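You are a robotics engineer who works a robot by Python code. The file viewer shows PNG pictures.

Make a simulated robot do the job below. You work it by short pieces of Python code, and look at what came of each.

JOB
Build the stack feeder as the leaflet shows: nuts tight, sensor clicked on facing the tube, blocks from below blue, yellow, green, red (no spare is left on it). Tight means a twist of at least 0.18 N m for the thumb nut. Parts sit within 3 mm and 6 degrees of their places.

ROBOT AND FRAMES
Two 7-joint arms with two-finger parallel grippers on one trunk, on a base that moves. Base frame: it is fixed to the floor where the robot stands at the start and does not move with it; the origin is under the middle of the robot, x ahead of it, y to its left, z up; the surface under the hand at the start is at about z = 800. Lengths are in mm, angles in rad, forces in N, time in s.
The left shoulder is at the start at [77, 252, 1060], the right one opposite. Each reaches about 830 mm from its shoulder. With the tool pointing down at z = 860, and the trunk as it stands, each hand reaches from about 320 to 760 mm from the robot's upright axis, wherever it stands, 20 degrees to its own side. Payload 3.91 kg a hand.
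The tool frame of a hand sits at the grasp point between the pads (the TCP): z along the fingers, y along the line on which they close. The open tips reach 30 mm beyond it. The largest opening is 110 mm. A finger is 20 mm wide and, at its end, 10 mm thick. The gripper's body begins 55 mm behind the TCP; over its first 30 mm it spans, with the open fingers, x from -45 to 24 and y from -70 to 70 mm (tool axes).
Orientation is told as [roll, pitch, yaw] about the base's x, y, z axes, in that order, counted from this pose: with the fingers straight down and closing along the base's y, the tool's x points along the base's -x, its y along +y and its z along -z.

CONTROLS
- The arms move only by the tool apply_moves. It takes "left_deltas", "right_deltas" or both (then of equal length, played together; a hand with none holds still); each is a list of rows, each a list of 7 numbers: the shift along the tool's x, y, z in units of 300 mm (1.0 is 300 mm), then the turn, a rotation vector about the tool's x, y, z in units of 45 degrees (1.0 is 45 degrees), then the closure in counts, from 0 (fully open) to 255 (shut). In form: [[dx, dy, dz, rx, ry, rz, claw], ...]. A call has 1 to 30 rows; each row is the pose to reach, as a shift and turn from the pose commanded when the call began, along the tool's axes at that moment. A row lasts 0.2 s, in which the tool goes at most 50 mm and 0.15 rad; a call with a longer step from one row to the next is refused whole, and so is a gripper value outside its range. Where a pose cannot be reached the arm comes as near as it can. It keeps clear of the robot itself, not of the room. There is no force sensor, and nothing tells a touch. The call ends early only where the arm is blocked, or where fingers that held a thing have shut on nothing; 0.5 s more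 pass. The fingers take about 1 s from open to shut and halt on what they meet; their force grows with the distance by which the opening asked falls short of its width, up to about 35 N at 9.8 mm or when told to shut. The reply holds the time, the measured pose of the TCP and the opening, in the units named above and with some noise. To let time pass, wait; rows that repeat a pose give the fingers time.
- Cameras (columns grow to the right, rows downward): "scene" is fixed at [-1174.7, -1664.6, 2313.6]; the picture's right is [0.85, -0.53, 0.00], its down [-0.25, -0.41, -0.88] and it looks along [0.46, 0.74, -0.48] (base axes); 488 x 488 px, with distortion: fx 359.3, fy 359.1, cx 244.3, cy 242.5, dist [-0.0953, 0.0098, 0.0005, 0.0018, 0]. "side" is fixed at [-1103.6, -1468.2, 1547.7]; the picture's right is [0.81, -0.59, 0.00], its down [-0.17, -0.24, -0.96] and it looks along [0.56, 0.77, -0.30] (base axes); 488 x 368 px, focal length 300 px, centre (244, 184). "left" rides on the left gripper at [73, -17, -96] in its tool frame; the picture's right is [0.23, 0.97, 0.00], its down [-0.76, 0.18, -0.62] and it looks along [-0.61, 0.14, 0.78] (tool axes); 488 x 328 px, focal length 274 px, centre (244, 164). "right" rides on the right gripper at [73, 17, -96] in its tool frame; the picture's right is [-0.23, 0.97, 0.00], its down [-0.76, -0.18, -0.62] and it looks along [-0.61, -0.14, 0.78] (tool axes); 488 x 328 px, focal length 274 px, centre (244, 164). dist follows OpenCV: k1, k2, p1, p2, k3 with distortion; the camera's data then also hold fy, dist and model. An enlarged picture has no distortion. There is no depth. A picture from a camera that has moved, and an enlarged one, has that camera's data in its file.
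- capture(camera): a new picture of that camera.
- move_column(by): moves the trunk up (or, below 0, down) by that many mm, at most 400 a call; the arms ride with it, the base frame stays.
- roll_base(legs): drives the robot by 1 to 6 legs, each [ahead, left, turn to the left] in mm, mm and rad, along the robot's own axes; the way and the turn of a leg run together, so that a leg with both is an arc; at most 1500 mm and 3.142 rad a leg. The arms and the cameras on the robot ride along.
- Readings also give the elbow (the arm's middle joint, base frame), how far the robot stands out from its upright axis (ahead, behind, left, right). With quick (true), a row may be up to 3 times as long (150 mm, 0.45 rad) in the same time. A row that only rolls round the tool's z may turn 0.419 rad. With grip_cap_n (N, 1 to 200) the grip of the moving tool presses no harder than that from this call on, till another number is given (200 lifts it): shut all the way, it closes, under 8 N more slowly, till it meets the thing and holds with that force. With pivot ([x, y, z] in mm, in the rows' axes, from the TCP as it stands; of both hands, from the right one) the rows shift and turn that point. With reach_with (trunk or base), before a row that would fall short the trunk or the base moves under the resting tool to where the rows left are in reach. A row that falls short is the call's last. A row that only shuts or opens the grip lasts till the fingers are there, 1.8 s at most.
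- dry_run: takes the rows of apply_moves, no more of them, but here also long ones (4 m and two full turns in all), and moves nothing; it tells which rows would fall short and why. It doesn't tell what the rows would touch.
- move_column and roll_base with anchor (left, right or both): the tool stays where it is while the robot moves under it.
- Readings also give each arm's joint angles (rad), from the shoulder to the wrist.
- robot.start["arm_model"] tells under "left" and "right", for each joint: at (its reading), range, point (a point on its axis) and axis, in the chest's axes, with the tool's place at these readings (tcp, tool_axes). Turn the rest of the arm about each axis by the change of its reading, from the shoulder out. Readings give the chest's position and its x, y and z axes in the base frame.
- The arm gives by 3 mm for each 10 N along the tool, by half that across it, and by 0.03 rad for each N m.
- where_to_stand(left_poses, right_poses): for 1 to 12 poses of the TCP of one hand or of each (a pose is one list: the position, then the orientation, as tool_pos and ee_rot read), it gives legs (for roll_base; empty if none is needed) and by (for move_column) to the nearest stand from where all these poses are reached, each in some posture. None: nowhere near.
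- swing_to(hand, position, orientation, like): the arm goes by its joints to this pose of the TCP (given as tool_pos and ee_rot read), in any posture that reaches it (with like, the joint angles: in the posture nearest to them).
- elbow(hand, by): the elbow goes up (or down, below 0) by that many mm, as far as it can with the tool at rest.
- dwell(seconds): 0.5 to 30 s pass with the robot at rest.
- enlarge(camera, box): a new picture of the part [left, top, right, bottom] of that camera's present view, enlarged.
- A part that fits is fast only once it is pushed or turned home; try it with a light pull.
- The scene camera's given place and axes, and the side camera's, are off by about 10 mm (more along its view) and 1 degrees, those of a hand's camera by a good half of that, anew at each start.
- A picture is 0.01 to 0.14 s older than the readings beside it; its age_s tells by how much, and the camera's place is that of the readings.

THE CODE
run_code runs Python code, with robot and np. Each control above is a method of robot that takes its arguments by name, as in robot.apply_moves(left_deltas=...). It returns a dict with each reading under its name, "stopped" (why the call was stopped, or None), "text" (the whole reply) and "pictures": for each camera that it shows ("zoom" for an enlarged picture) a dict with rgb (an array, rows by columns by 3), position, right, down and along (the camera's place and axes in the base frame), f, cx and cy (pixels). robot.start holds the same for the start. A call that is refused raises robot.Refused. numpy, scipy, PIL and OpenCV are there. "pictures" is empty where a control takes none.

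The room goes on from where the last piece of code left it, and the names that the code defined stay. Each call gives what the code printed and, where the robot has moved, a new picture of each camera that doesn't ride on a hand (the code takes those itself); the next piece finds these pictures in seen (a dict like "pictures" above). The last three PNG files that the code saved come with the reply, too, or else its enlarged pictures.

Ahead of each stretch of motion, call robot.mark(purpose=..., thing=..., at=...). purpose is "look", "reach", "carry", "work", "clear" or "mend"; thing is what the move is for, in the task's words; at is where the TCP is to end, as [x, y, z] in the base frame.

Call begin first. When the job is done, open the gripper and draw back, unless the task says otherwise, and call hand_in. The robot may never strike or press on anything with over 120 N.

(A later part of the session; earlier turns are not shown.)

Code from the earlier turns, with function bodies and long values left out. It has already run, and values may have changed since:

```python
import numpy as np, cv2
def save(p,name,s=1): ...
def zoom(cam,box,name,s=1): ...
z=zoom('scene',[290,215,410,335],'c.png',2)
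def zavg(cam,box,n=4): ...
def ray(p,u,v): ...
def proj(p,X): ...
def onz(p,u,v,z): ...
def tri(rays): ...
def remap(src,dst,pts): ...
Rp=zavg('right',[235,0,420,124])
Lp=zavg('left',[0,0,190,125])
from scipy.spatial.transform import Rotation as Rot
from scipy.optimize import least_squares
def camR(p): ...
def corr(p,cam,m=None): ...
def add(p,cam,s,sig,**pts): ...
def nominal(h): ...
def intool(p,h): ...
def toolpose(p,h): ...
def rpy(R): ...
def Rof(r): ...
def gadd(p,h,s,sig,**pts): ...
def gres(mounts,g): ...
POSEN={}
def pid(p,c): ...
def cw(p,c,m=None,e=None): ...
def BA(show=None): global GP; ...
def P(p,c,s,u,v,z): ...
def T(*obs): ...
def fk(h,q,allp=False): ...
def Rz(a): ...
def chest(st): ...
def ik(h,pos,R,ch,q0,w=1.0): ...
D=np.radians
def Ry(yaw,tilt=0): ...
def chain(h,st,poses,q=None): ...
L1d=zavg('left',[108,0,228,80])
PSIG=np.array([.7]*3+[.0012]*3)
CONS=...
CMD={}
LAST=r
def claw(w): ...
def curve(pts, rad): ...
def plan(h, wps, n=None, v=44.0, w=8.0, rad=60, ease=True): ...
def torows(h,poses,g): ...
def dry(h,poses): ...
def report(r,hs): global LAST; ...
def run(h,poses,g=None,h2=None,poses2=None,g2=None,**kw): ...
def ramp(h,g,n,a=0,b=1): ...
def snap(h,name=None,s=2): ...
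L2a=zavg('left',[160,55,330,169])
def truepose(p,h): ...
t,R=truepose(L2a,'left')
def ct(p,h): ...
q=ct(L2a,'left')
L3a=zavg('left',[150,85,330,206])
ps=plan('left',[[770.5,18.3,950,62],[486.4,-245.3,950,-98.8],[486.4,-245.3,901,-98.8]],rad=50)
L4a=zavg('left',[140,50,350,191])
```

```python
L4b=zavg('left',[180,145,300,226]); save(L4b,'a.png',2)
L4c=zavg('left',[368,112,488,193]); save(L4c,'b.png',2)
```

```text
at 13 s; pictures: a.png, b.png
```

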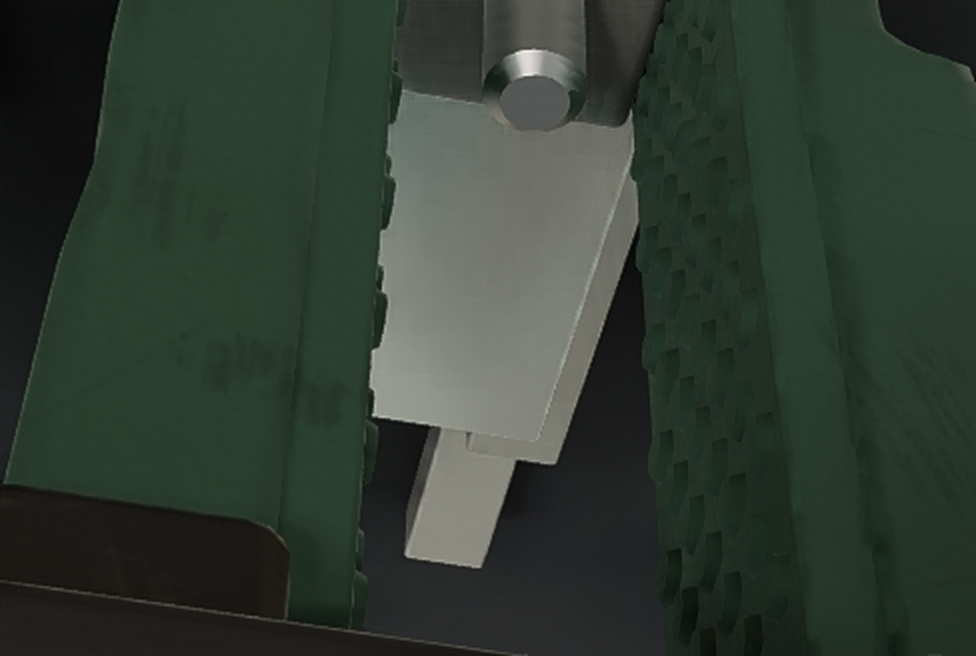

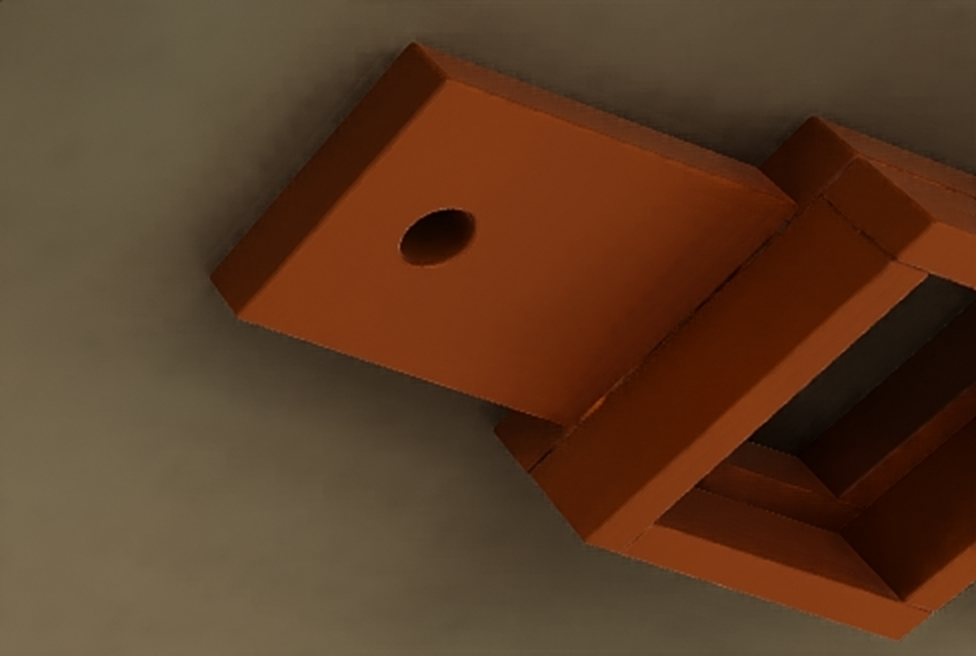

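```python
add(L4a,'left',3,.5,gN=(511,31),gF=(1064,158),giN=(604,177),giF=(921,245),studN=(53,953),kN_a=(4,733),kN_b=(208,766),kN_c=(200,909),kN_d=(6,877),gF0=(1025,54))
add(L4b,'left',2,.5,rFo=(557,464),rFi=(468,449),lFo=(483,568),lFi=(404,557))
add(L4c,'left',2,.6,bhN=(437,237),bs_a=(586,541),bs_b=(934,222),bs_d=(901,640),bi_a=(654,524),bi_b=(929,273),bi_d=(904,601))
add(Rp,'right',3,.6,kN_a=(834,45),kN_b=(814,221),kN_c=(657,236),kN_d=(670,61),rFo=(550,709),rFi=(554,648),lFo=(290,683),lFi=(290,621),rNo=(569,392),rNi=(565,463),lNo=(285,378),lNi=(287,446),kF_a=(740,808),kF_c=(599,935),kF_d=(608,819))
add(Lp,'left',3,.6,gF0=(570,290))
add(L1d,'left',2,.6,kF_a=(884,93),kF_b=(863,240),kF_c=(728,206),kF_d=(744,57))
CONS[1]=(('gN','gF','giN','giF','rFo','rFi','rNo','rNi'),.1); CONS+=[(tuple('k%s_%s'%(a,b) for a in 'NF' for b in 'abcd'),.1),(('lFo','lFi','lNo','lNi'),.1)]
PT=BA(['g','post','k','r','l','stud','peg','bh','sl','spin'])
def pnp(model,obs,T0,R0,tilt_sig=None):
    # obs: (camdict,scale,name,u,v); returns pose of model frame
    def f(x):
        R=Rot.from_rotvec(x[3:]).as_matrix()@R0
        r=[proj(q,x[:3]+R@model[n])-np.array([u,v])/s for q,s,n,u,v in obs]
        if tilt_sig: r.append(x[3:5]/tilt_sig*.5)
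        return np.concatenate(r)
    s=least_squares(f,np.r_[T0,0,0,0],x_scale='jac'); R=Rot.from_rotvec(s.x[3:]).as_matrix()@R0
    print('pnp',s.x[:3],np.degrees(Rot.from_matrix(R).as_euler('xyz')),'res',np.abs(s.fun).max().round(2),'sd',.5*np.sqrt(np.diag(np.linalg.inv(s.jac.T@s.jac)))[:3]); return s.x[:3],R
kc=np.mean([PT['slk_'+k] for k in 'abcd'],0); a=np.arctan2(*(PT['sl_b']-PT['sl_a'])[1::-1]); o=np.r_[kc[:2],PT['sl_a0'][2]]
SL={k:Rz(-a)@(PT[k]-o) for k in PT if k.startswith('sl') or k=='spin'}
SL['sl_d']=SL['sl_a']+SL['sl_c']-SL['sl_b']; SL['sl_d0']=SL['sl_a0']+SL['sl_c']-SL['sl_b']; print(SL)
qa,qb=cw(L4a,'left'),cw(L4b,'left')
ob=[(qa,3,'sl_a',947,418),(qa,3,'sl_a0',921,287),(qa,3,'sl_d',591,345),(qa,3,'sl_d0',606,219),(qa,3,'slk_a',897,516),(qa,3,'slk_d',649,467),(qb,2,'spin',535,102),(qb,2,'sl_b',539,441),(qb,2,'slk_b',626,127)]
Ts,Rs=pnp(SL,ob,[486,-245,845],Rz(D(-98.8)),.005)
PYAW=np.degrees(np.arctan2(*(PT['rFo']+PT['rFi']-PT['gF']-PT['giF'])[1::-1])); print(PYAW)
g0=(PT['giN']+PT['giF'])/2
for k in ('sl_a0','sl_d0','sl_b','sl_c','spin'): print(k,Rz(-D(PYAW))@(Ts+Rs@SL[k]-g0))
for k in ('giF','giN','rFi','post','studN','studF','peg'): print(k,Rz(-D(PYAW))@(PT[k]-g0))
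print(truepose(L4a,'left')[0])
```

```text
left [-0.02 -2.05 -4.23] [-0.65 -0.21  0.22]
right [ 5.21  3.65 -8.89] [ 0.04 -0.11  0.18]
side [-0.51  5.73 -4.45] [-0.48  0.15  0.2 ]
scene [ -0.17   1.46 -12.87] [ 0.13  0.33 -0.02]
GP [  9.65  55.21  30.04  22.86  25.02  45.62 -62.86   9.49  69.19   1.57]
left [ 359.4  -12.  1224.4] [-0.06 -0.81 -0.27] [-0.06  1.64  0.75]
left [ 454.9 -284.2 1223.2] [-0.86  0.13  0.41] [ 0.04 -0.52 -0.32]
left [ 481.1 -170.5  998.9] [ 0.21  0.36 -0.98] [-0.52  0.39 -0.26]
left [759.1 -61.1 997.2] [-0.31  0.13  0.23] [-0.03  0.08  0.  ]
right [ 339.  -391.4 1159.3] [0.81 0.68 0.38] [ 0.95 -0.72 -1.17]
right [ 377.4 -653.8 1158.6] [ 0.25 -0.44  0.29] [-0.33 -0.21 -0.06]
bhF [ 748.2  -319.7   805.66] [0.62 0.42 0.85]
bhN [ 640.61 -289.37  805.65] [0.49 0.37 0.85]
gF [ 513.94 -226.4   836.2 ] [0.4  0.34 0.78]
gF0 [ 513.46 -225.98  810.7 ] [0.52 0.64 1.72]
gN [ 465.88 -219.    836.16] [0.4  0.35 0.78]
giF [ 502.52 -235.1   836.15] [0.41 0.35 0.79]
giN [ 474.11 -231.02  836.1 ] [0.4  0.35 0.78]
kF_a [ 521.46 -313.89  836.1 ] [0.44 0.38 0.8 ]
kF_c [ 539.45 -338.63  836.12] [0.46 0.39 0.8 ]
kF_d [ 518.16 -335.41  836.11] [0.44 0.39 0.8 ]
kN_a [ 410.93 -296.9   836.13] [0.43 0.39 0.8 ]
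kN_b [ 432.49 -299.98  836.12] [0.42 0.39 0.8 ]
kN_c [ 429.34 -321.59  836.12] [0.43 0.4  0.8 ]
kN_d [ 407.63 -318.27  836.11] [0.43 0.4  0.8 ]
lFi [ 480.08 -381.31  817.6 ] [0.44 0.46 0.85]
lFo [ 490.14 -382.85  817.59] [0.44 0.46 0.85]
peg [ 462.24 -401.79  821.52] [0.54 0.46 0.98]
post [ 506.68 -115.48  863.71] [0.4  0.39 0.82]
rFi [ 486.45 -341.38  836.14] [0.42 0.41 0.79]
rFo [ 496.18 -343.03  836.15] [0.42 0.42 0.79]
sl_a [753.41   9.16 821.65] [0.55 0.49 0.86]
sl_a0 [753.32   9.25 798.26] [0.57 0.49 0.88]
sl_b [779.26  73.98 821.6 ] [0.6  0.59 0.87]
sl_b0 [779.11  74.06 798.3 ] [0.65 0.6  0.89]
sl_c [804.5   63.79 821.63] [0.63 0.59 0.87]
slk_a [758.16   7.57 837.26] [0.56 0.49 0.84]
slk_b [767.01  29.21 837.14] [0.57 0.53 0.84]
slk_c [782.71  22.79 837.24] [0.6  0.53 0.84]
slk_d [774.12   1.08 837.21] [0.58 0.49 0.84]
spin [770.56  15.21 851.5 ] [0.58 0.52 0.85]
studF [ 530.56 -326.41  857.04] [0.43 0.37 0.79]
studN [ 419.97 -309.08  857.04] [0.42 0.38 0.78]
rms 0.5251712702770704
{'sl_a': array([-11.91,  13.65,  23.39]), 'sl_a0': array([-11.85,  13.77,   0.  ]), 'sl_b': array([57.88, 13.65, 23.34]), 'sl_b0': array([57.9 , 13.83,  0.04]), 'sl_c': array([ 57.77, -13.56,  23.37]), 'slk_a': array([-11.62,   8.65,  39.  ]), 'slk_b': array([11.76,  8.44, 38.88]), 'slk_c': array([11.61, -8.52, 38.99]), 'slk_d': array([-11.74,  -8.58,  38.95]), 'spin': array([ 0.07, -0.04, 53.25]), 'sl_d': array([-12.02, -13.56,  23.42]), 'sl_d0': array([-11.96, -13.45,   0.03])}
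pnp [ 486.36 -244.06  846.83] [ -0.42  -0.33 -98.58] res 2.54 sd [0.07 0.14 0.18]
-98.62750046373087
sl_a0 [-0.69 13.48 10.54]
sl_d0 [ -0.78 -13.73  10.77]
sl_b [68.9  13.59 34.28]
sl_c [ 68.81 -13.62  34.51]
spin [10.93  0.08 63.95]
giF [-0.11 14.35  0.02]
giN [  0.11 -14.35  -0.02]
rFi [107.38  14.41   0.01]
post [-119.      0.52   27.59]
studN [ 85.41 -56.17  20.92]
studF [85.96 55.77 20.91]
peg [170.73  -0.46 -14.61]
[ 486.42 -245.11  902.06]
at 13 s; pictures: none, as the robot has not moved
```

```python
U=np.array([np.cos(D(PYAW)),np.sin(D(PYAW)),0]); V=np.array([-U[1],U[0],0]); Z=np.array([0,0,1.])
def rel(h,d,dyaw=0,n=2,g=None,**kw):
    ps=plan(h,[np.r_[CMD[h][0]+d,CMD[h][1]+dyaw]],n=n,ease=n>2); return run(h,ps,g,**kw)
def locate(h,obs,quiet=False):
    # fit this rest pose's error from known points; obs: (pic,scale,name or xyz,u,v)
    def f(e):
        return np.concatenate([e/PSIG]+[(proj(cw(p,h,None,e),PT[n] if isinstance(n,str) else n)-np.array([u,v])/s)/.6 for p,s,n,u,v in obs])
    s=least_squares(f,np.zeros(6),x_scale=PSIG); POSEN[pid(obs[0][0],h)]=s.x
    t,R=truepose(obs[0][0],h); print('located',t,np.degrees(rpy(R)),'dev',t-CMD[h][0],'e',s.x[:3],'res',np.abs(s.fun[6:]).max().round(2)); return t,R
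rel('left',2.1*U-8*Z)
L5a=zavg('left',[140,50,350,191]); save(L5a,'a.png',3)
```

```text
left t 13.8 cmd [ 486.08 -247.38  893.  ] -98.8 dev [-0.38  0.18  2.1 ] rot(deg) [-0.15  0.14 -0.21] w 17.2 q [ 2.25  0.35 -1.6   2.06 -1.47  1.52 -3.01] elb [548.9, 57.2, 1096.5] chest [160.7, -225.4, 1072.9]
at 14 s; pictures: scene, side, a.png
```

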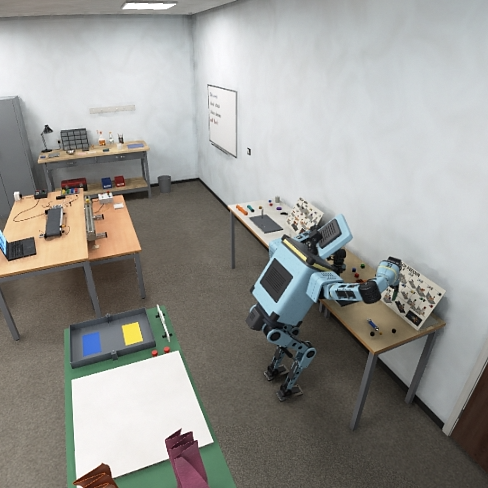

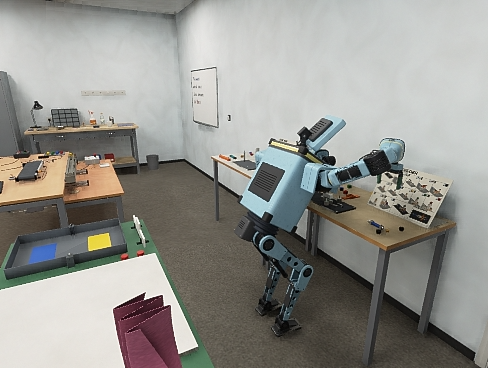

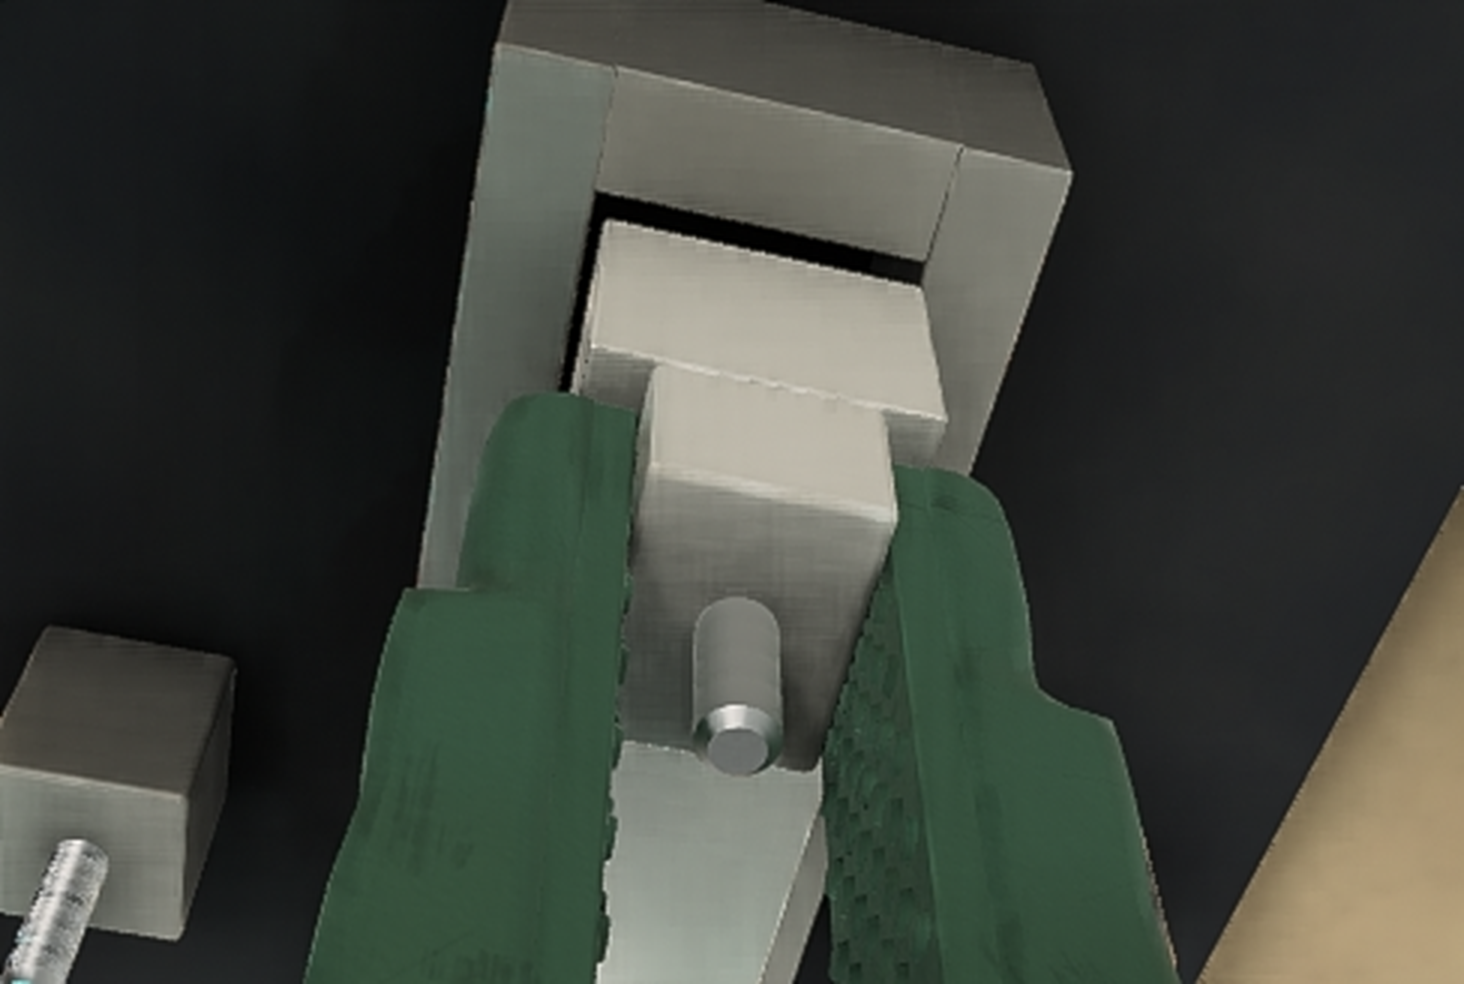

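```python
t4,R4=truepose(L4a,'left'); SLt={k:R4.T@(Ts+Rs@SL[k]-t4) for k in SL}
t,R=locate('left',[(L5a,3,'gN',496,42),(L5a,3,'gF',1073,173),(L5a,3,'giN',595,191),(L5a,3,'giF',926,262),(L5a,3,'kN_b',187,796),(L5a,3,'kN_c',180,941)])
def pl(X): return Rz(-D(PYAW))@(np.array(X)-g0)
for k in ('sl_a0','sl_d0','sl_b','sl_c','spin'): print(k,pl(t+R@SLt[k]))
```

```text
located [ 486.73 -246.5   895.24] [ -0.07  -0.12 -98.82] dev [0.65 0.88 2.24] e [ 0.06  1.65 -1.31] res 1.26
sl_a0 [ 0.54 14.09  3.77]
sl_d0 [  0.52 -13.13   3.94]
sl_b [70.16 14.32 27.43]
sl_c [ 70.14 -12.9   27.6 ]
spin [12.26  0.6  57.14]
at 14 s; pictures: none, as the robot has not moved
```

```python
def path(h,ds,g=None,dy=None,**kw):
    dy=np.broadcast_to(0 if dy is None else dy,(len(ds),))
    return run(h,[np.r_[CMD[h][0]+d,CMD[h][1]+y] for d,y in zip(ds,dy)],g,**kw)
c=0.8*U-0.6*V
path('left',[c-1*Z,c-3*Z,c-8*Z])
L6a=zavg('left',[140,50,350,191]); save(L6a,'a.png',3)
```

```text
left t 14.8 cmd [ 485.37 -248.08  885.  ] -98.8 dev [0.33 0.38 1.1 ] rot(deg) [-0.22  0.09 -0.09] w 17.2 q [ 2.25  0.35 -1.63  2.06 -1.49  1.5  -3.  ] elb [545.2, 56.3, 1096.0] chest [160.9, -227.3, 1070.8]
at 15 s; pictures: scene, side, a.png
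```

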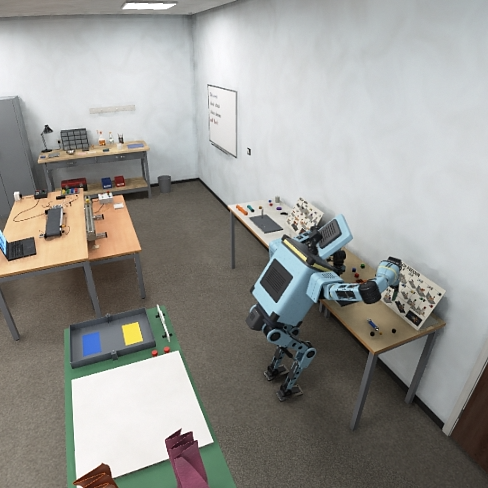

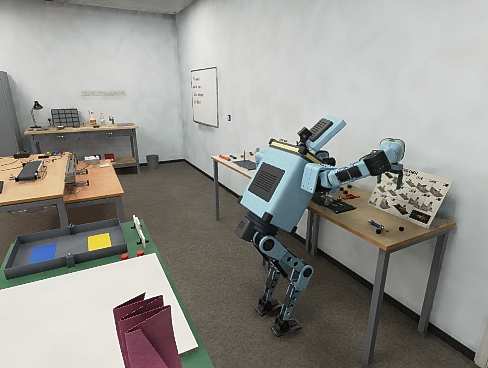

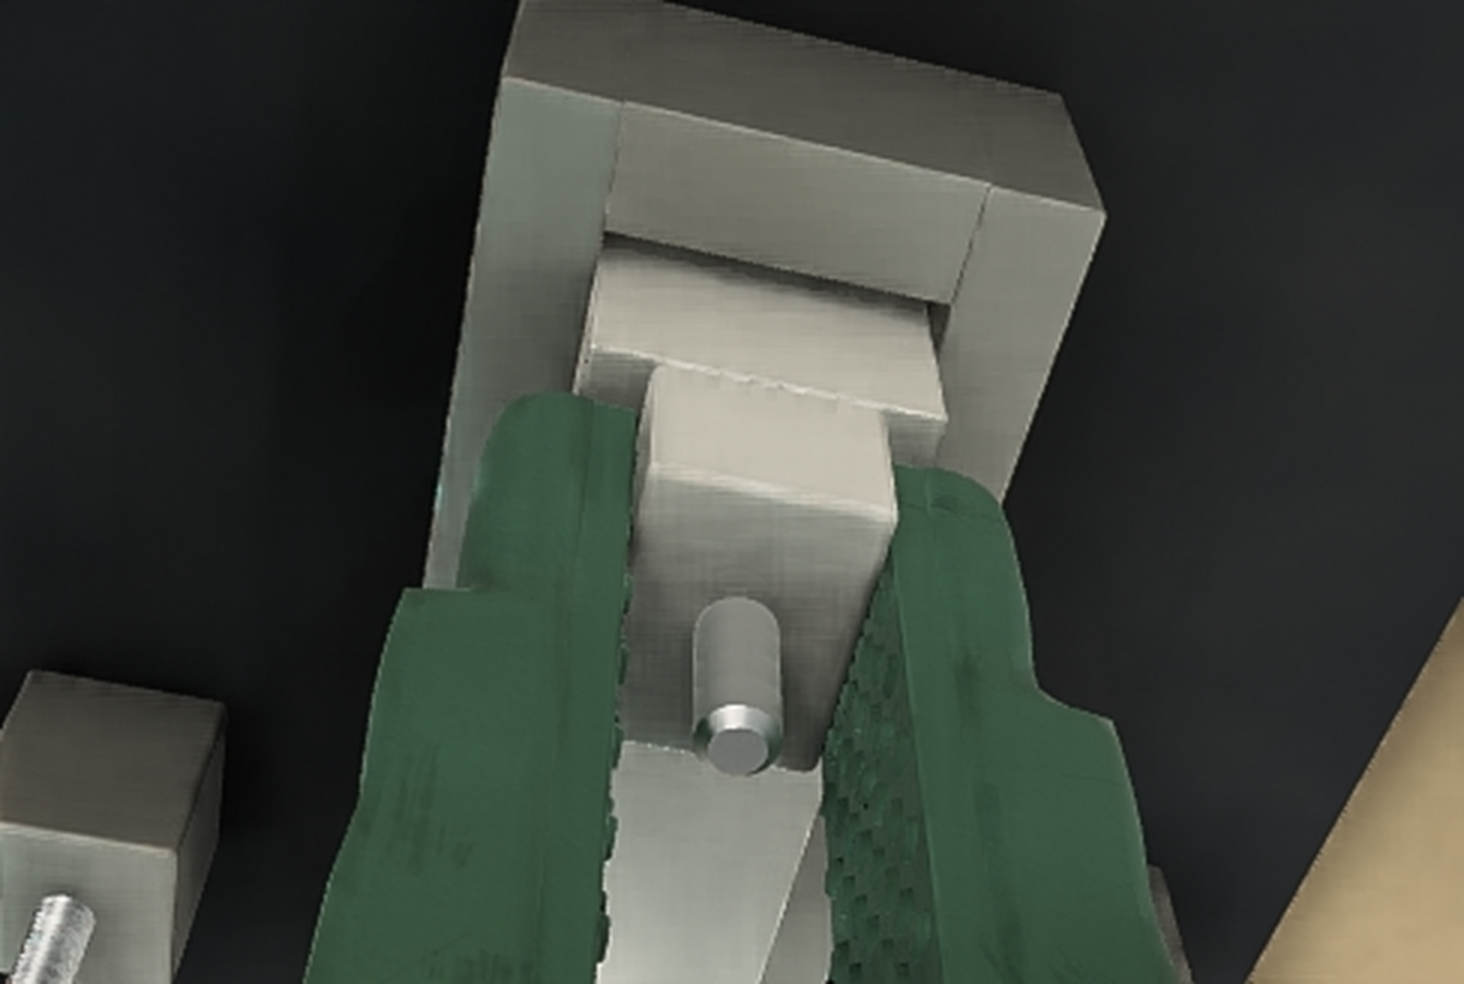

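```python
t,R=locate('left',[(L6a,3,'gN',502,75),(L6a,3,'gF',1107,212),(L6a,3,'giN',605,230),(L6a,3,'giF',952,305),(L6a,3,'kN_b',177,850)])
for k in ('sl_a0','sl_d0','sl_b','sl_c','spin'): print(k,pl(t+R@SLt[k]))
s=pl(t+R@SLt['spin']); zb=pl(t+R@SLt['sl_a0'])[2]
c=(12.9-s[0])*U-s[1]*V; dz=-25.9-zb; print(c,dz)
path('left',[c+.3*dz*Z,c+.65*dz*Z,c+.9*dz*Z,c+dz*Z])
L7a=zavg('left',[140,50,350,191]); save(L7a,'a.png',3)
```

```text
located [ 485.4  -247.15  885.62] [  0.02  -0.15 -98.68] dev [0.02 0.93 0.62] e [-0.21  0.34 -0.48] res 1.36
sl_a0 [ 1.38 12.91 -5.84]
sl_d0 [  1.43 -14.3   -5.71]
sl_b [70.99 13.28 17.86]
sl_c [ 71.03 -13.93  17.99]
spin [13.1  -0.63 47.52]
[0.65 0.11 0.  ] -20.05737111047838
left t 15.8 cmd [ 486.02 -247.97  864.94] -98.8 dev [-0.62  0.07  3.66] rot(deg) [-0.07 -0.05 -0.04] w 17.2 q [ 2.22  0.34 -1.66  2.06 -1.53  1.48 -3.  ] elb [548.0, 53.5, 1084.3] chest [160.3, -224.4, 1070.0]
at 16 s; pictures: scene, side, a.png
```

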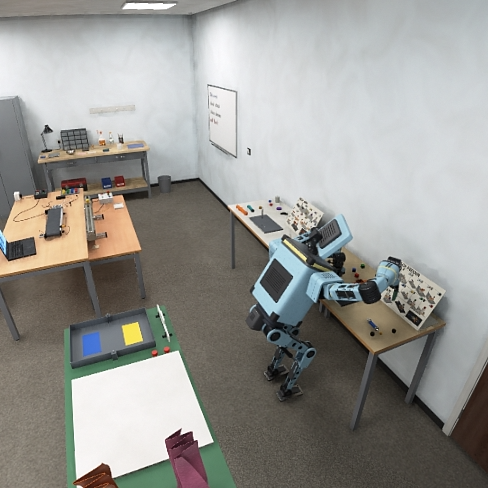

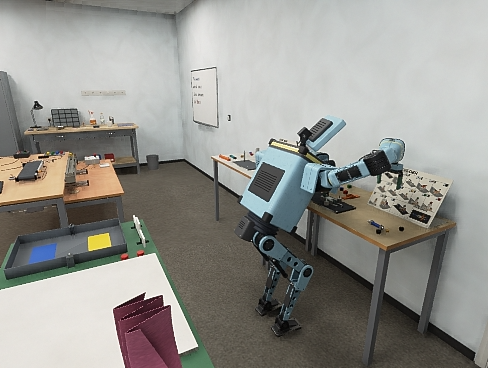

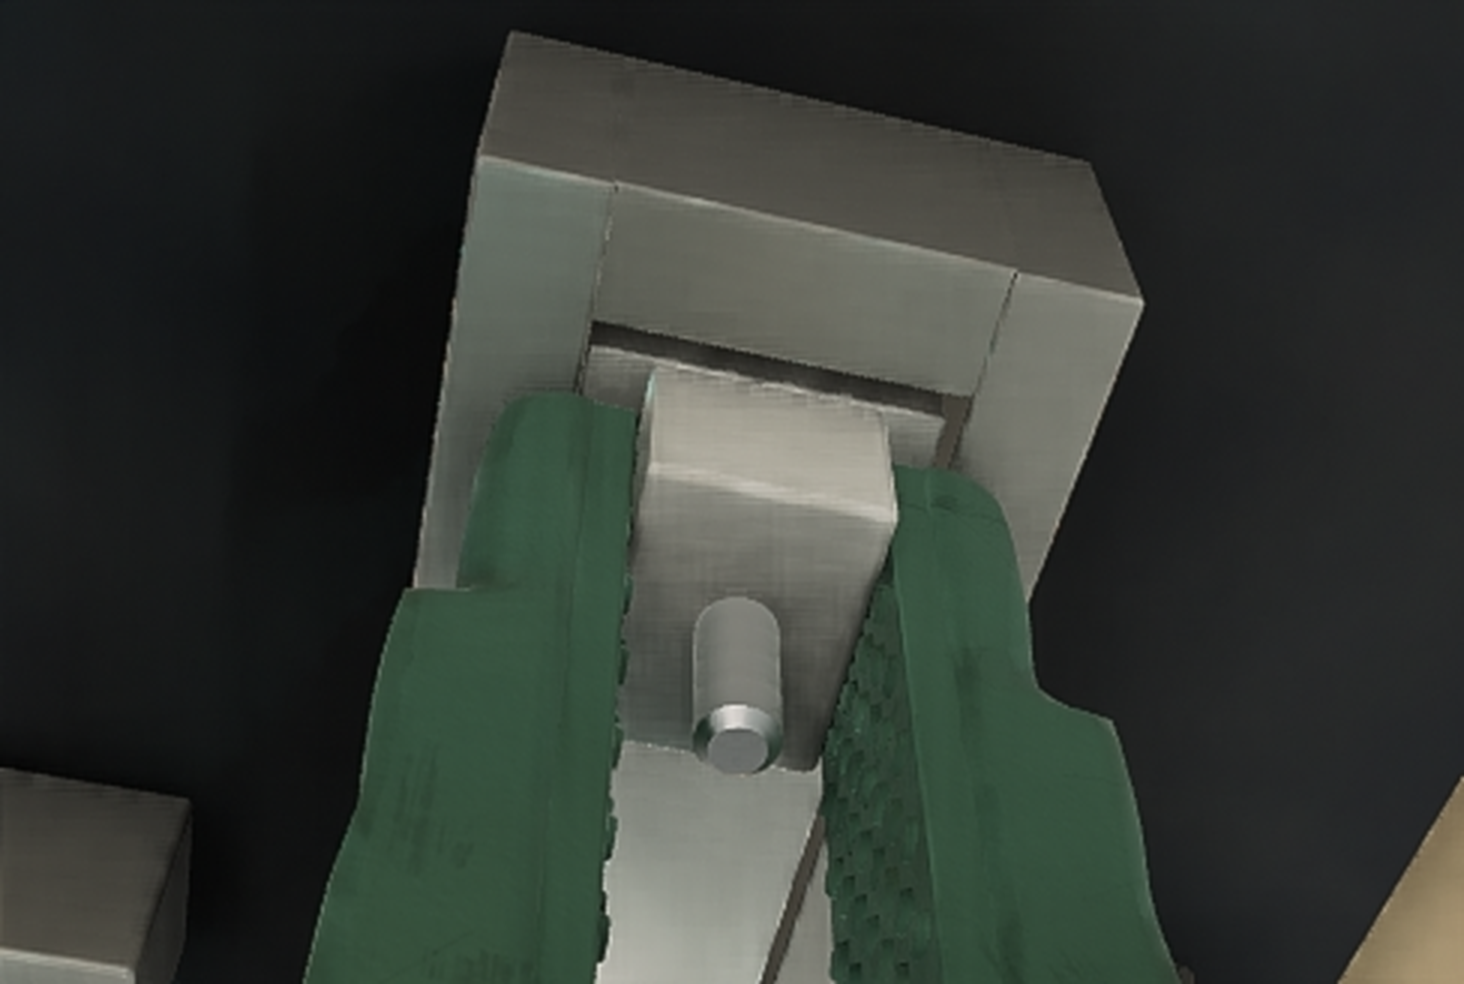

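```python
t,R=locate('left',[(L7a,3,'gN',477,153),(L7a,3,'gF',1144,298),(L7a,3,'giN',592,320),(L7a,3,'giF',973,397),(L7a,3,'kN_b',134,968)])
for k in ('sl_a0','sl_d0','sl_b','sl_c','spin'): print(k,pl(t+R@SLt[k]))
print(pl(P(L7a,'left',3,511,30,810.3)),pl(P(L7a,'left',3,1090,161,810.3)),pl(PT['gN']))
# right arm postures for cylinder
ch=(np.array([160.6,-226.3,1070.]),np.array(LAST['chest axes']).T)
for q0 in ([2.3,1.0,-1.7,2.2,1.5,-1.5,0],[2.3,1.0,-1.7,2.2,-1.5,1.5,0]):
    q=np.array(q0,float)
    for nm,pos,yaw in (('pre',(402,-674,930),76.2),('cyl',(402,-674,832),76.2),('mid',(450,-420,930),80),('put',(497,-170,878),81.2),('bridge',(694,-304,832),-15.7),('put',(475,-318,872),-8.7),('nut',(337,-725,835),100),('stud',(420,-309,880),180)):
        if nm=='pre':
            q=min([ik('right',pos,Ry(yaw),ch,np.r_[q[:6],k]) for k in (-2,0,2)],key=lambda s:s[1])[0]
        q,e,el=ik('right',pos,Ry(yaw),ch,q); print(nm,q,round(e,1),el.round())
```

```text
located [ 485.5  -247.94  868.06] [ -0.03   0.06 -98.77] dev [-0.53  0.03  3.11] e [ 1.05 -0.22 -0.05] res 1.44
sl_a0 [  1.97  13.11 -23.37]
sl_d0 [  1.97 -14.1  -23.22]
sl_b [71.67 13.38  0.08]
sl_c [ 71.67 -13.83   0.23]
spin [13.87 -0.41 29.96]
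[-10.57 -24.27 -25.83] [-10.62  24.08 -25.83] [-10.53 -24.28   0.03]
pre [ 2.39  1.53 -1.62  2.24  1.71 -1.72 -0.76] 0.0 [ 131. -812. 1069.]
cyl [ 2.2   1.54 -1.76  2.25  1.49 -1.47 -0.77] 0.0 [ 128. -812. 1056.]
mid [ 2.39  0.74 -1.63  2.28  1.79 -1.53 -0.01] 0.0 [ 364. -716. 1125.]
put [ 2.28 -0.07 -1.67  1.68  1.7  -1.44  0.16] 0.0 [ 470. -475. 1103.]
bridge [ 2.18  0.04 -1.79  1.06  1.72 -1.41  1.12] 0.0 [ 471. -512. 1068.]
put [ 2.33  0.38 -1.75  2.1   1.67 -1.38  1.69] 0.0 [ 436. -619. 1116.]
nut [ 2.18  1.81 -1.73  2.3   1.49 -1.49 -1.41] 0.0 [  38. -796. 1052.]
stud [ 2.22  0.37 -1.61  2.26  1.63 -1.52 -1.4 ] 0.0 [ 442. -617. 1084.]
pre [ 2.45  1.53 -1.68  2.24 -1.43  1.72  2.38] 0.0 [ 130. -812. 1070.]
cyl [ 2.2   1.54 -1.77  2.25 -1.65  1.47  2.38] 0.0 [ 128. -812. 1056.]
mid [ 2.86  0.62 -2.14  2.28 -1.17  1.15  3.  ] 0.0 [ 336. -682. 1236.]
put [ 2.83 -0.27 -2.17  1.68 -0.77  0.88  3.  ] 0.0 [ 405. -403. 1248.]
bridge [ 2.53  0.09 -2.57  1.39  0.09  0.48  3.  ] 138.9 [ 450. -541. 1165.]
put [ 2.8   0.18 -2.21  2.1   2.01 -0.88  1.54] 0.1 [ 404. -554. 1248.]
nut [ 2.46  1.83 -1.96  2.3   1.46 -1.57 -1.42] 0.0 [  36. -795. 1030.]
stud [ 2.31  0.36 -1.69  2.26  1.66 -1.42 -1.41] 0.0 [ 439. -614. 1112.]
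at 16 s; pictures: none, as the robot has not moved
```

```python
path('left',[-0.9*U+0.3*V-0.7*Z])
L8a=zavg('left',[140,50,350,191]); save(L8a,'a.png',3); snap('left')
```

```text
left t 16.1 cmd [ 486.45 -247.12  864.24] -98.8 dev [-1.05 -0.78  4.36] rot(deg) [-0.18 -0.03 -0.04] w 17.2 q [ 2.22  0.34 -1.66  2.06 -1.53  1.48 -3.  ] elb [549.1, 53.4, 1084.3] chest [160.5, -224.5, 1069.9]
left cam-dev [-2.08 -0.58  3.82] [0.02 0.07 0.04]
at 16 s; pictures: scene, side, a.png
```

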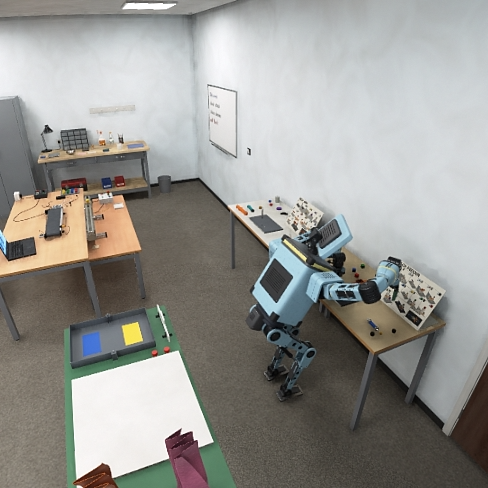

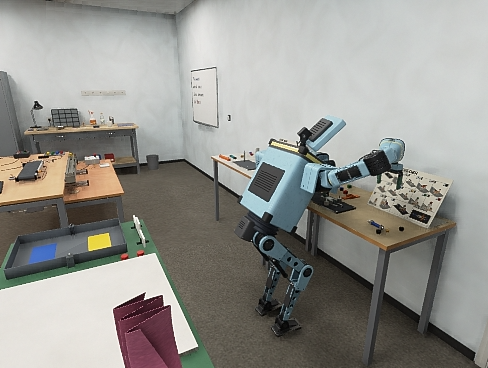

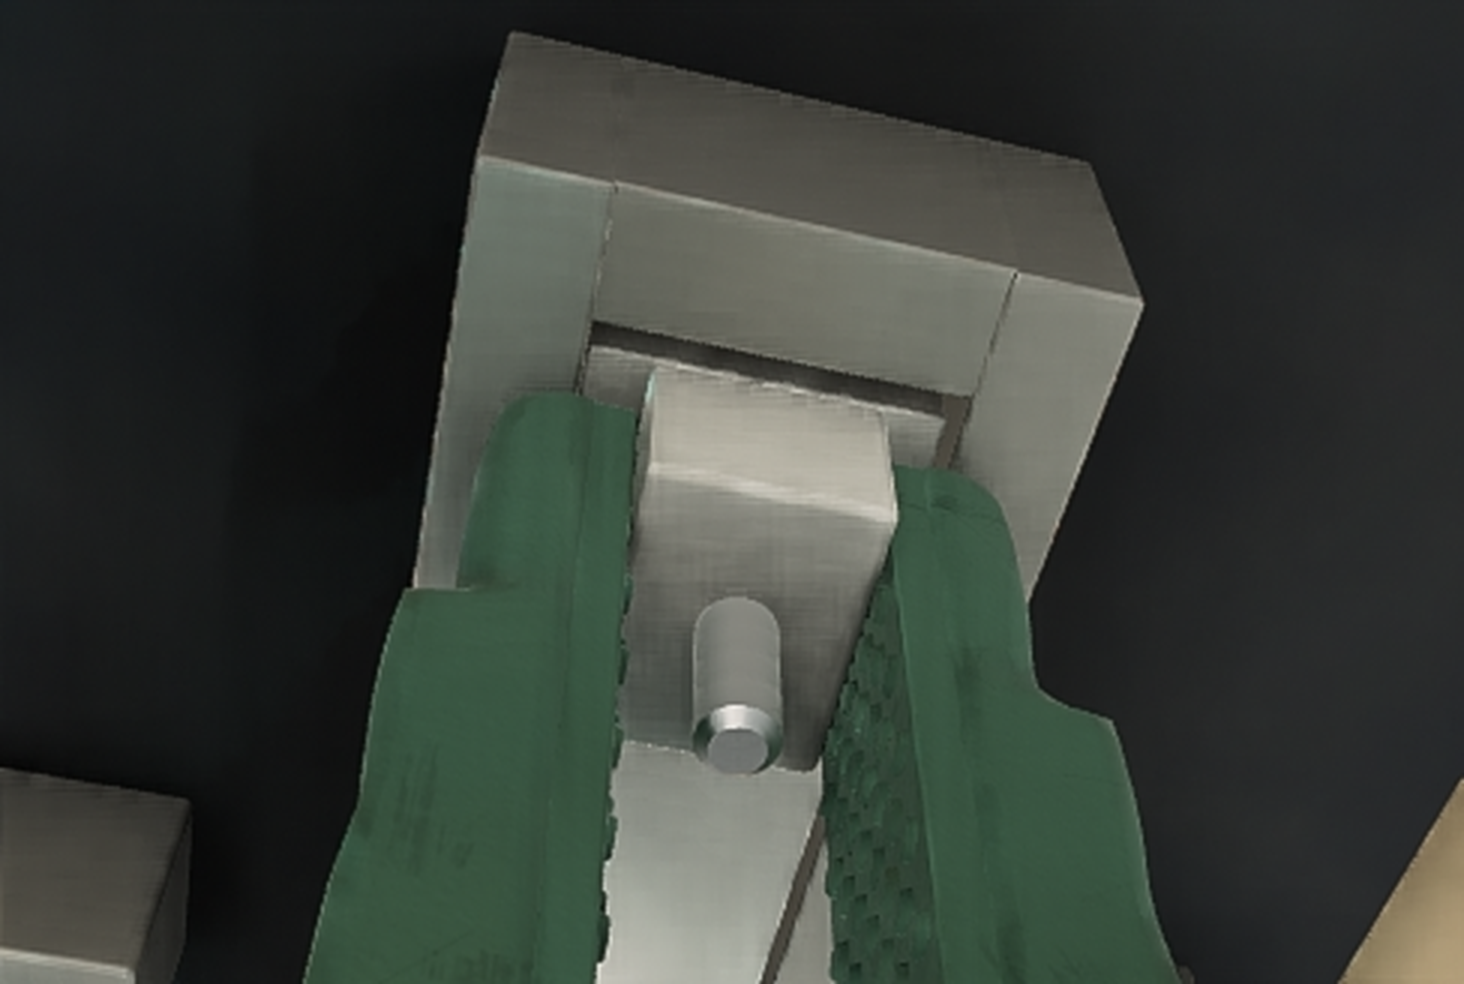

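```python
ZP=810.3
print(pl(P(L8a,'left',3,738,749,ZP+53.3)),pl(P(L8a,'left',3,947,418,ZP+23.4)),pl(P(L8a,'left',3,591,345,ZP+23.4)),pl(P(L8a,'left',3,897,516,ZP+39)),pl(P(L8a,'left',3,649,467,ZP+39)))
t,R=locate('left',[(L8a,3,'gN',477,153),(L8a,3,'gF',1144,298),(L8a,3,'giN',592,320),(L8a,3,'giF',973,397),(L8a,3,'kN_b',134,968)])
print(pl(P(L8a,'left',3,738,749,ZP+53.3)),pl(P(L8a,'left',3,947,418,ZP+23.4)),pl(P(L8a,'left',3,591,345,ZP+23.4)),pl(P(L8a,'left',3,897,516,ZP+39)),pl(P(L8a,'left',3,649,467,ZP+39)))
print(np.linalg.norm(PT['eyeS']-PT['eyeB']))
S2=zavg('side',[362,212,396,238],6); save(S2,'a.png',2)
C2=zavg('scene',[360,312,388,340],6); save(C2,'b.png',2)
```

```text
[15.49 -1.21 27.47] [ 3.11 12.57 -2.43] [  3.15 -15.25  -2.43] [ 3.57  7.6  13.17] [  3.59 -10.21  13.17]
located [ 485.52 -247.94  868.01] [ -0.06   0.01 -98.78] dev [-0.93 -0.82  3.77] e [ 1.14 -0.24 -0.05] res 1.39
[15.52 -0.06 27.47] [ 3.16 13.74 -2.43] [  3.19 -14.07  -2.43] [ 3.62  8.77 13.17] [ 3.62 -9.04 13.17]
132.92679467266288
at 16 s; pictures: a.png, b.png
```

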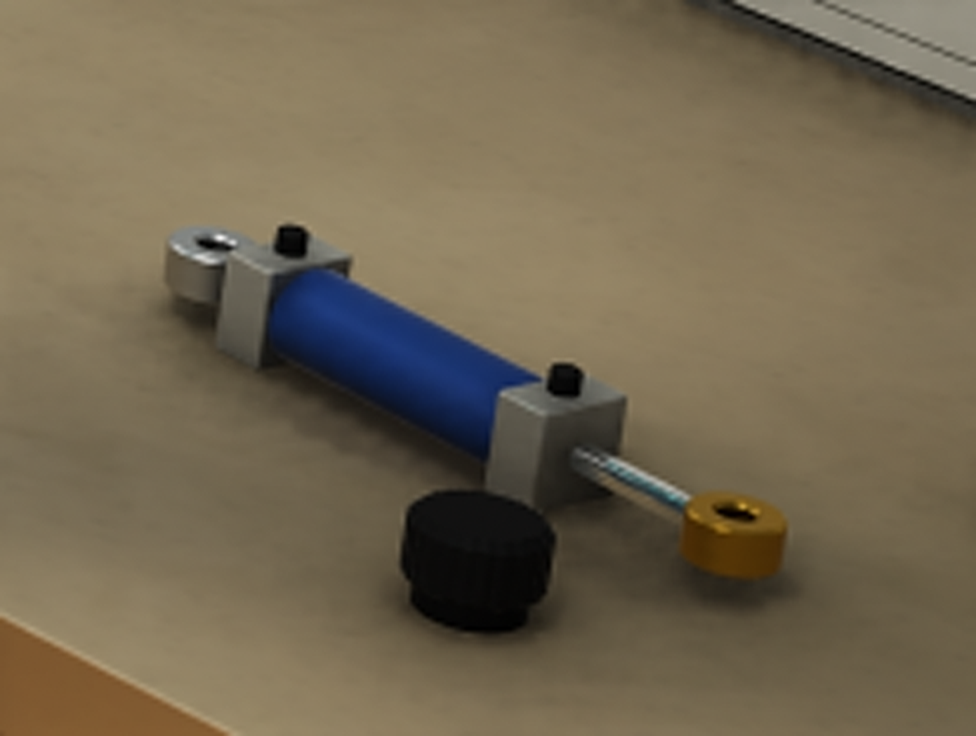

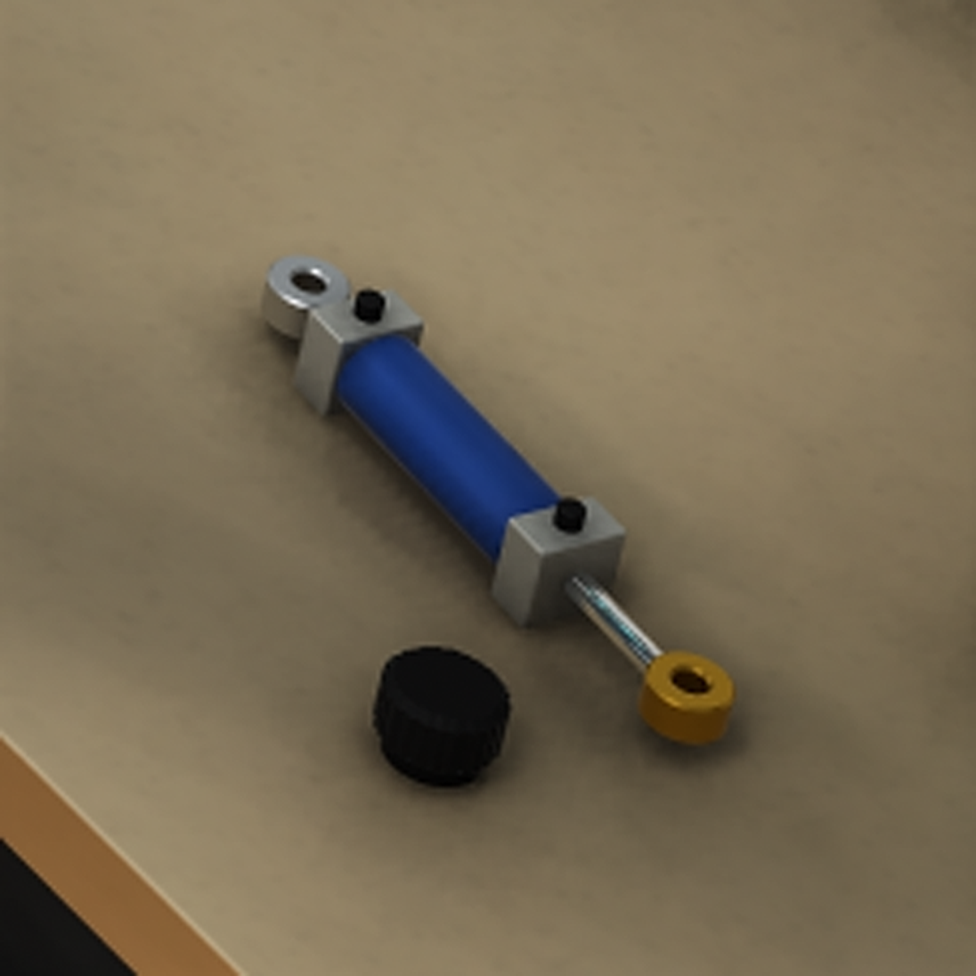

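```python
ZT=798.3
for p,c,a,b in ((S2,'side',(215,243),(735,511)),(C2,'scene',(308,281),(691,680))):
    A,B=P(p,c,2,*a,ZT+15.5),P(p,c,2,*b,ZT+15.5); print(A,B,np.linalg.norm(A-B))
def boxat(cam,X,w):
    if cam=='scene':
        p=cw(z,'scene'); d=camR(p).T@(np.array(X)-p['position']); x_,y_=d[0]/d[2],d[1]/d[2]; r2=x_*x_+y_*y_; k=1-.0953*r2+.0098*r2*r2
        u=244.3+359.3*(x_*k+2*.0005*x_*y_+.0018*(r2+2*x_*x_)); v=242.5+359.1*(y_*k+.0005*(r2+2*y_*y_)+2*.0018*x_*y_); W,H=488,488
    else:
        p=cw(robot.capture(camera=cam)['pictures'][cam],cam); u,v=proj(p,X); H,W=p['rgb'].shape[:2]
    hh=w*H/W; l=np.clip(u-w/2,0,W-w); tp=np.clip(v-hh/2,0,H-hh)
    return [int(round(l)),int(round(tp)),int(round(l+w)),int(round(tp+hh))]
def look(cam,X,w,name,s=2,n=4,gam=1):
    p=zavg(cam,boxat(cam,X,w),n); save({'rgb':255*(p['rgb']/255)**gam},name,s); return p
S3=look('side',[486,-247,845],30,'a.png'); C3=look('scene',[486,-247,845],30,'b.png')
```

```text
[ 414.83 -622.39  813.8 ] [ 383.32 -750.4   813.8 ] 131.8343973934853
[ 415.41 -621.72  813.8 ] [ 384.51 -750.06  813.8 ] 132.0094554320753
at 16 s; pictures: a.png, b.png
```

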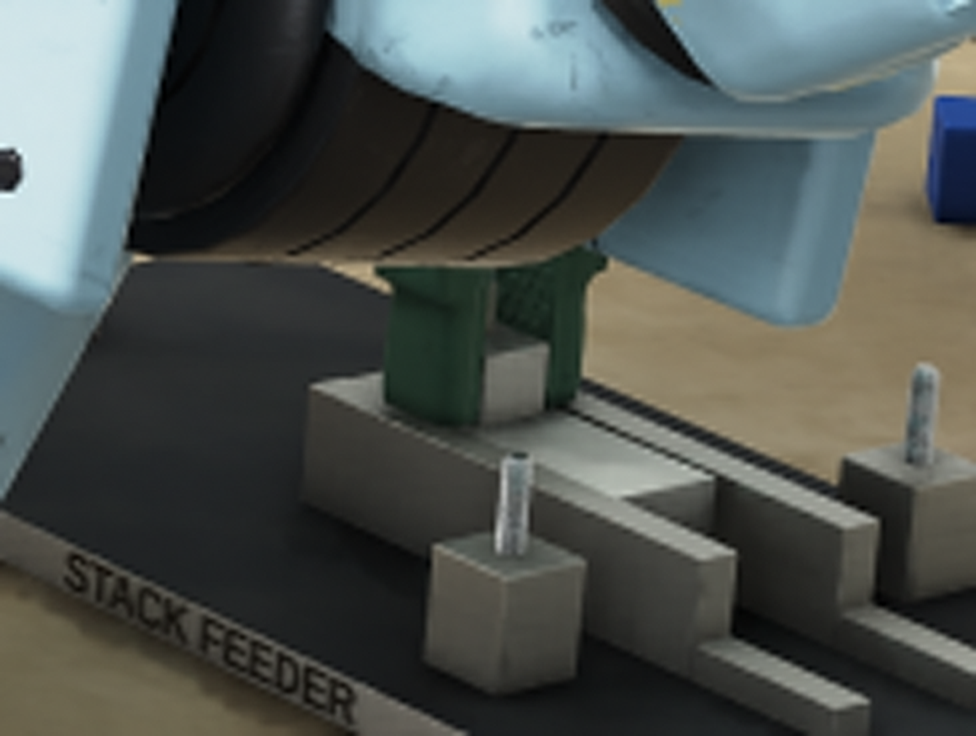

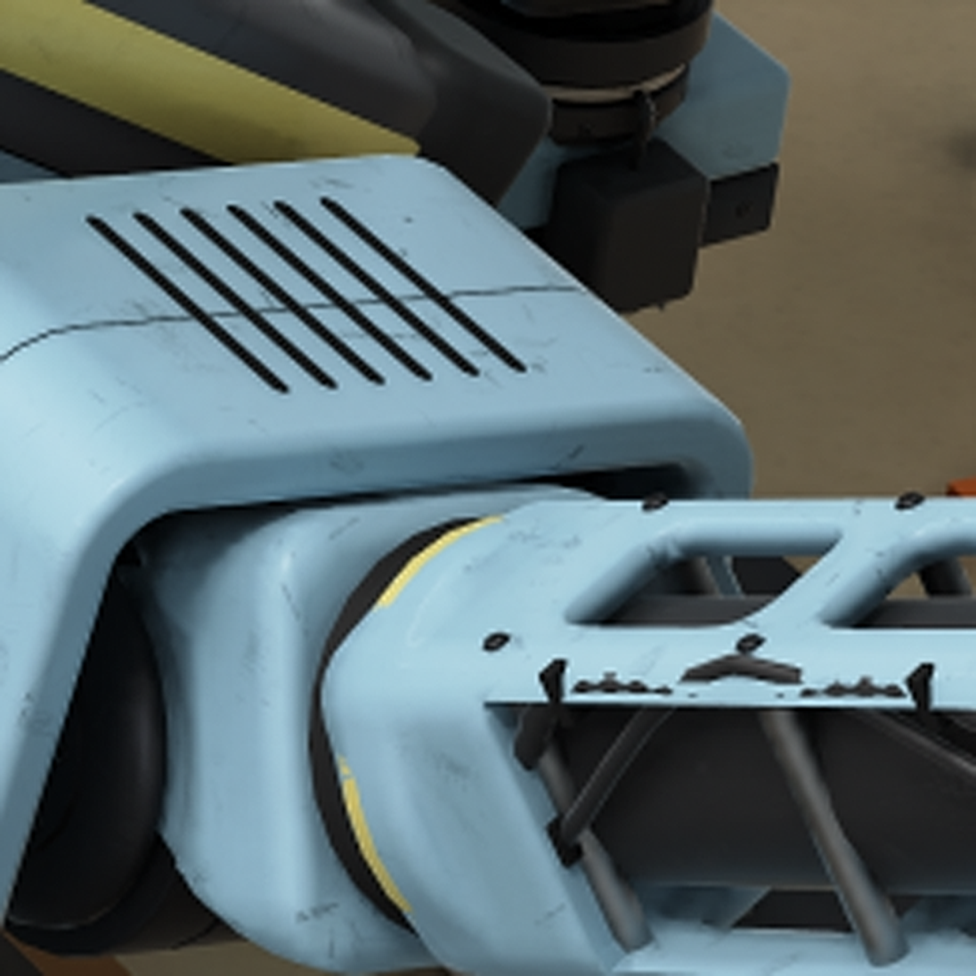

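```python
def W(u,v,w): return g0+u*U+v*V+w*Z
q=cw(S3,'side')
for k,uv in (('gN',(309,386)),('kN_a',(432,546)),('kN_d',(503,576)),('kN_c',(586,561)),('rFo',(879,520)),('rFi',(843,527)),('studN',(517,456)),('studF',(927,366))): print(k,proj(q,PT[k])*2-uv)
for w in (0,-1,-2.4): print('slider far front',w,proj(q,W(72,13.5,w))*2,'knob top front far',proj(q,W(25.7,8.3,w+15.6))*2)
for w in (0,2): print('finger',w,proj(q,W(25,-9.5,w))*2,proj(q,W(25,-19,w))*2,proj(q,W(5,-19,w))*2,proj(q,W(25,18,w))*2))
print([pl(P(Rp,'right',3,1183,535,zz)) for zz in (810.3,812.3)],[pl(P(Rp,'right',3,1312,277,zz)) for zz in (810.3,812.3)])
S3b=look('side',W(35,0,0),14,'a.png',2,8,0.8)
L9a=zavg('left',[140,50,350,191]); print(np.abs(L9a['rgb']-L8a['rgb']).mean(),np.abs(L7a['rgb']-L8a['rgb']).mean())
```

```text
Traceback (most recent call last):
  File "code37", line 5
    for w in (0,2): print('finger',w,proj(q,W(25,-9.5,w))*2,proj(q,W(25,-19,w))*2,proj(q,W(5,-19,w))*2,proj(q,W(25,18,w))*2))
                                                                                                                            ^
SyntaxError: unmatched ')'
at 16 s; pictures: none, as the robot has not moved
```

```python
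def W(u,v,w): return g0+u*U+v*V+w*Z
q=cw(S3,'side')
for k,uv in (('gN',(309,386)),('kN_a',(432,546)),('kN_d',(503,576)),('kN_c',(586,561)),('rFo',(879,520)),('rFi',(843,527)),('studN',(517,456)),('studF',(927,366))): print(k,proj(q,PT[k])*2-uv)
for w in (0,-1,-2.4): print('slider far front',w,proj(q,W(72,13.5,w))*2,'knob top front far',proj(q,W(25.7,8.3,w+15.6))*2)
for w in (0,2): print('finger',w,proj(q,W(25,-9.5,w))*2,proj(q,W(25,-19,w))*2,proj(q,W(5,-19,w))*2,proj(q,W(25,18,w))*2)
print([pl(P(Rp,'right',3,1183,535,zz)) for zz in (810.3,812.3)],[pl(P(Rp,'right',3,1312,277,zz)) for zz in (810.3,812.3)])
S3b=look('side',W(35,0,0),14,'a.png',2,8,0.8)
L9a=zavg('left',[140,50,350,191]); print(np.abs(L9a['rgb']-L8a['rgb']).mean(),np.abs(L7a['rgb']-L8a['rgb']).mean())
```

```text
gN [ 0.88 -1.91]
kN_a [-0.27 -3.26]
kN_d [1.84 0.37]
kN_c [ 0.84 -2.92]
rFo [ 0.4  -1.67]
rFi [ 0.15 -0.85]
studN [-0.78 -1.37]
studF [-1.43  1.58]
slider far front 0 [717.13 473.92] knob top front far [549.4  341.92]
slider far front -1 [716.71 478.39] knob top front far [549.01 346.35]
slider far front -2.4 [716.13 484.66] knob top front far [548.47 352.54]
finger 0 [477.29 423.41] [443.04 430.72] [378.35 402.14] [575.64 402.44]
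finger 2 [478.04 414.57] [443.78 421.86] [379.07 393.35] [576.42 393.65]
[array([ -0.04,  14.28, -25.83]), array([  0.92,  13.5 , -23.83])] [array([-10.44, -24.62, -25.83]), array([ -9.42, -25.19, -23.83])]
0.9894339139344263 3.276119760429162
at 16 s; pictures: a.png
```

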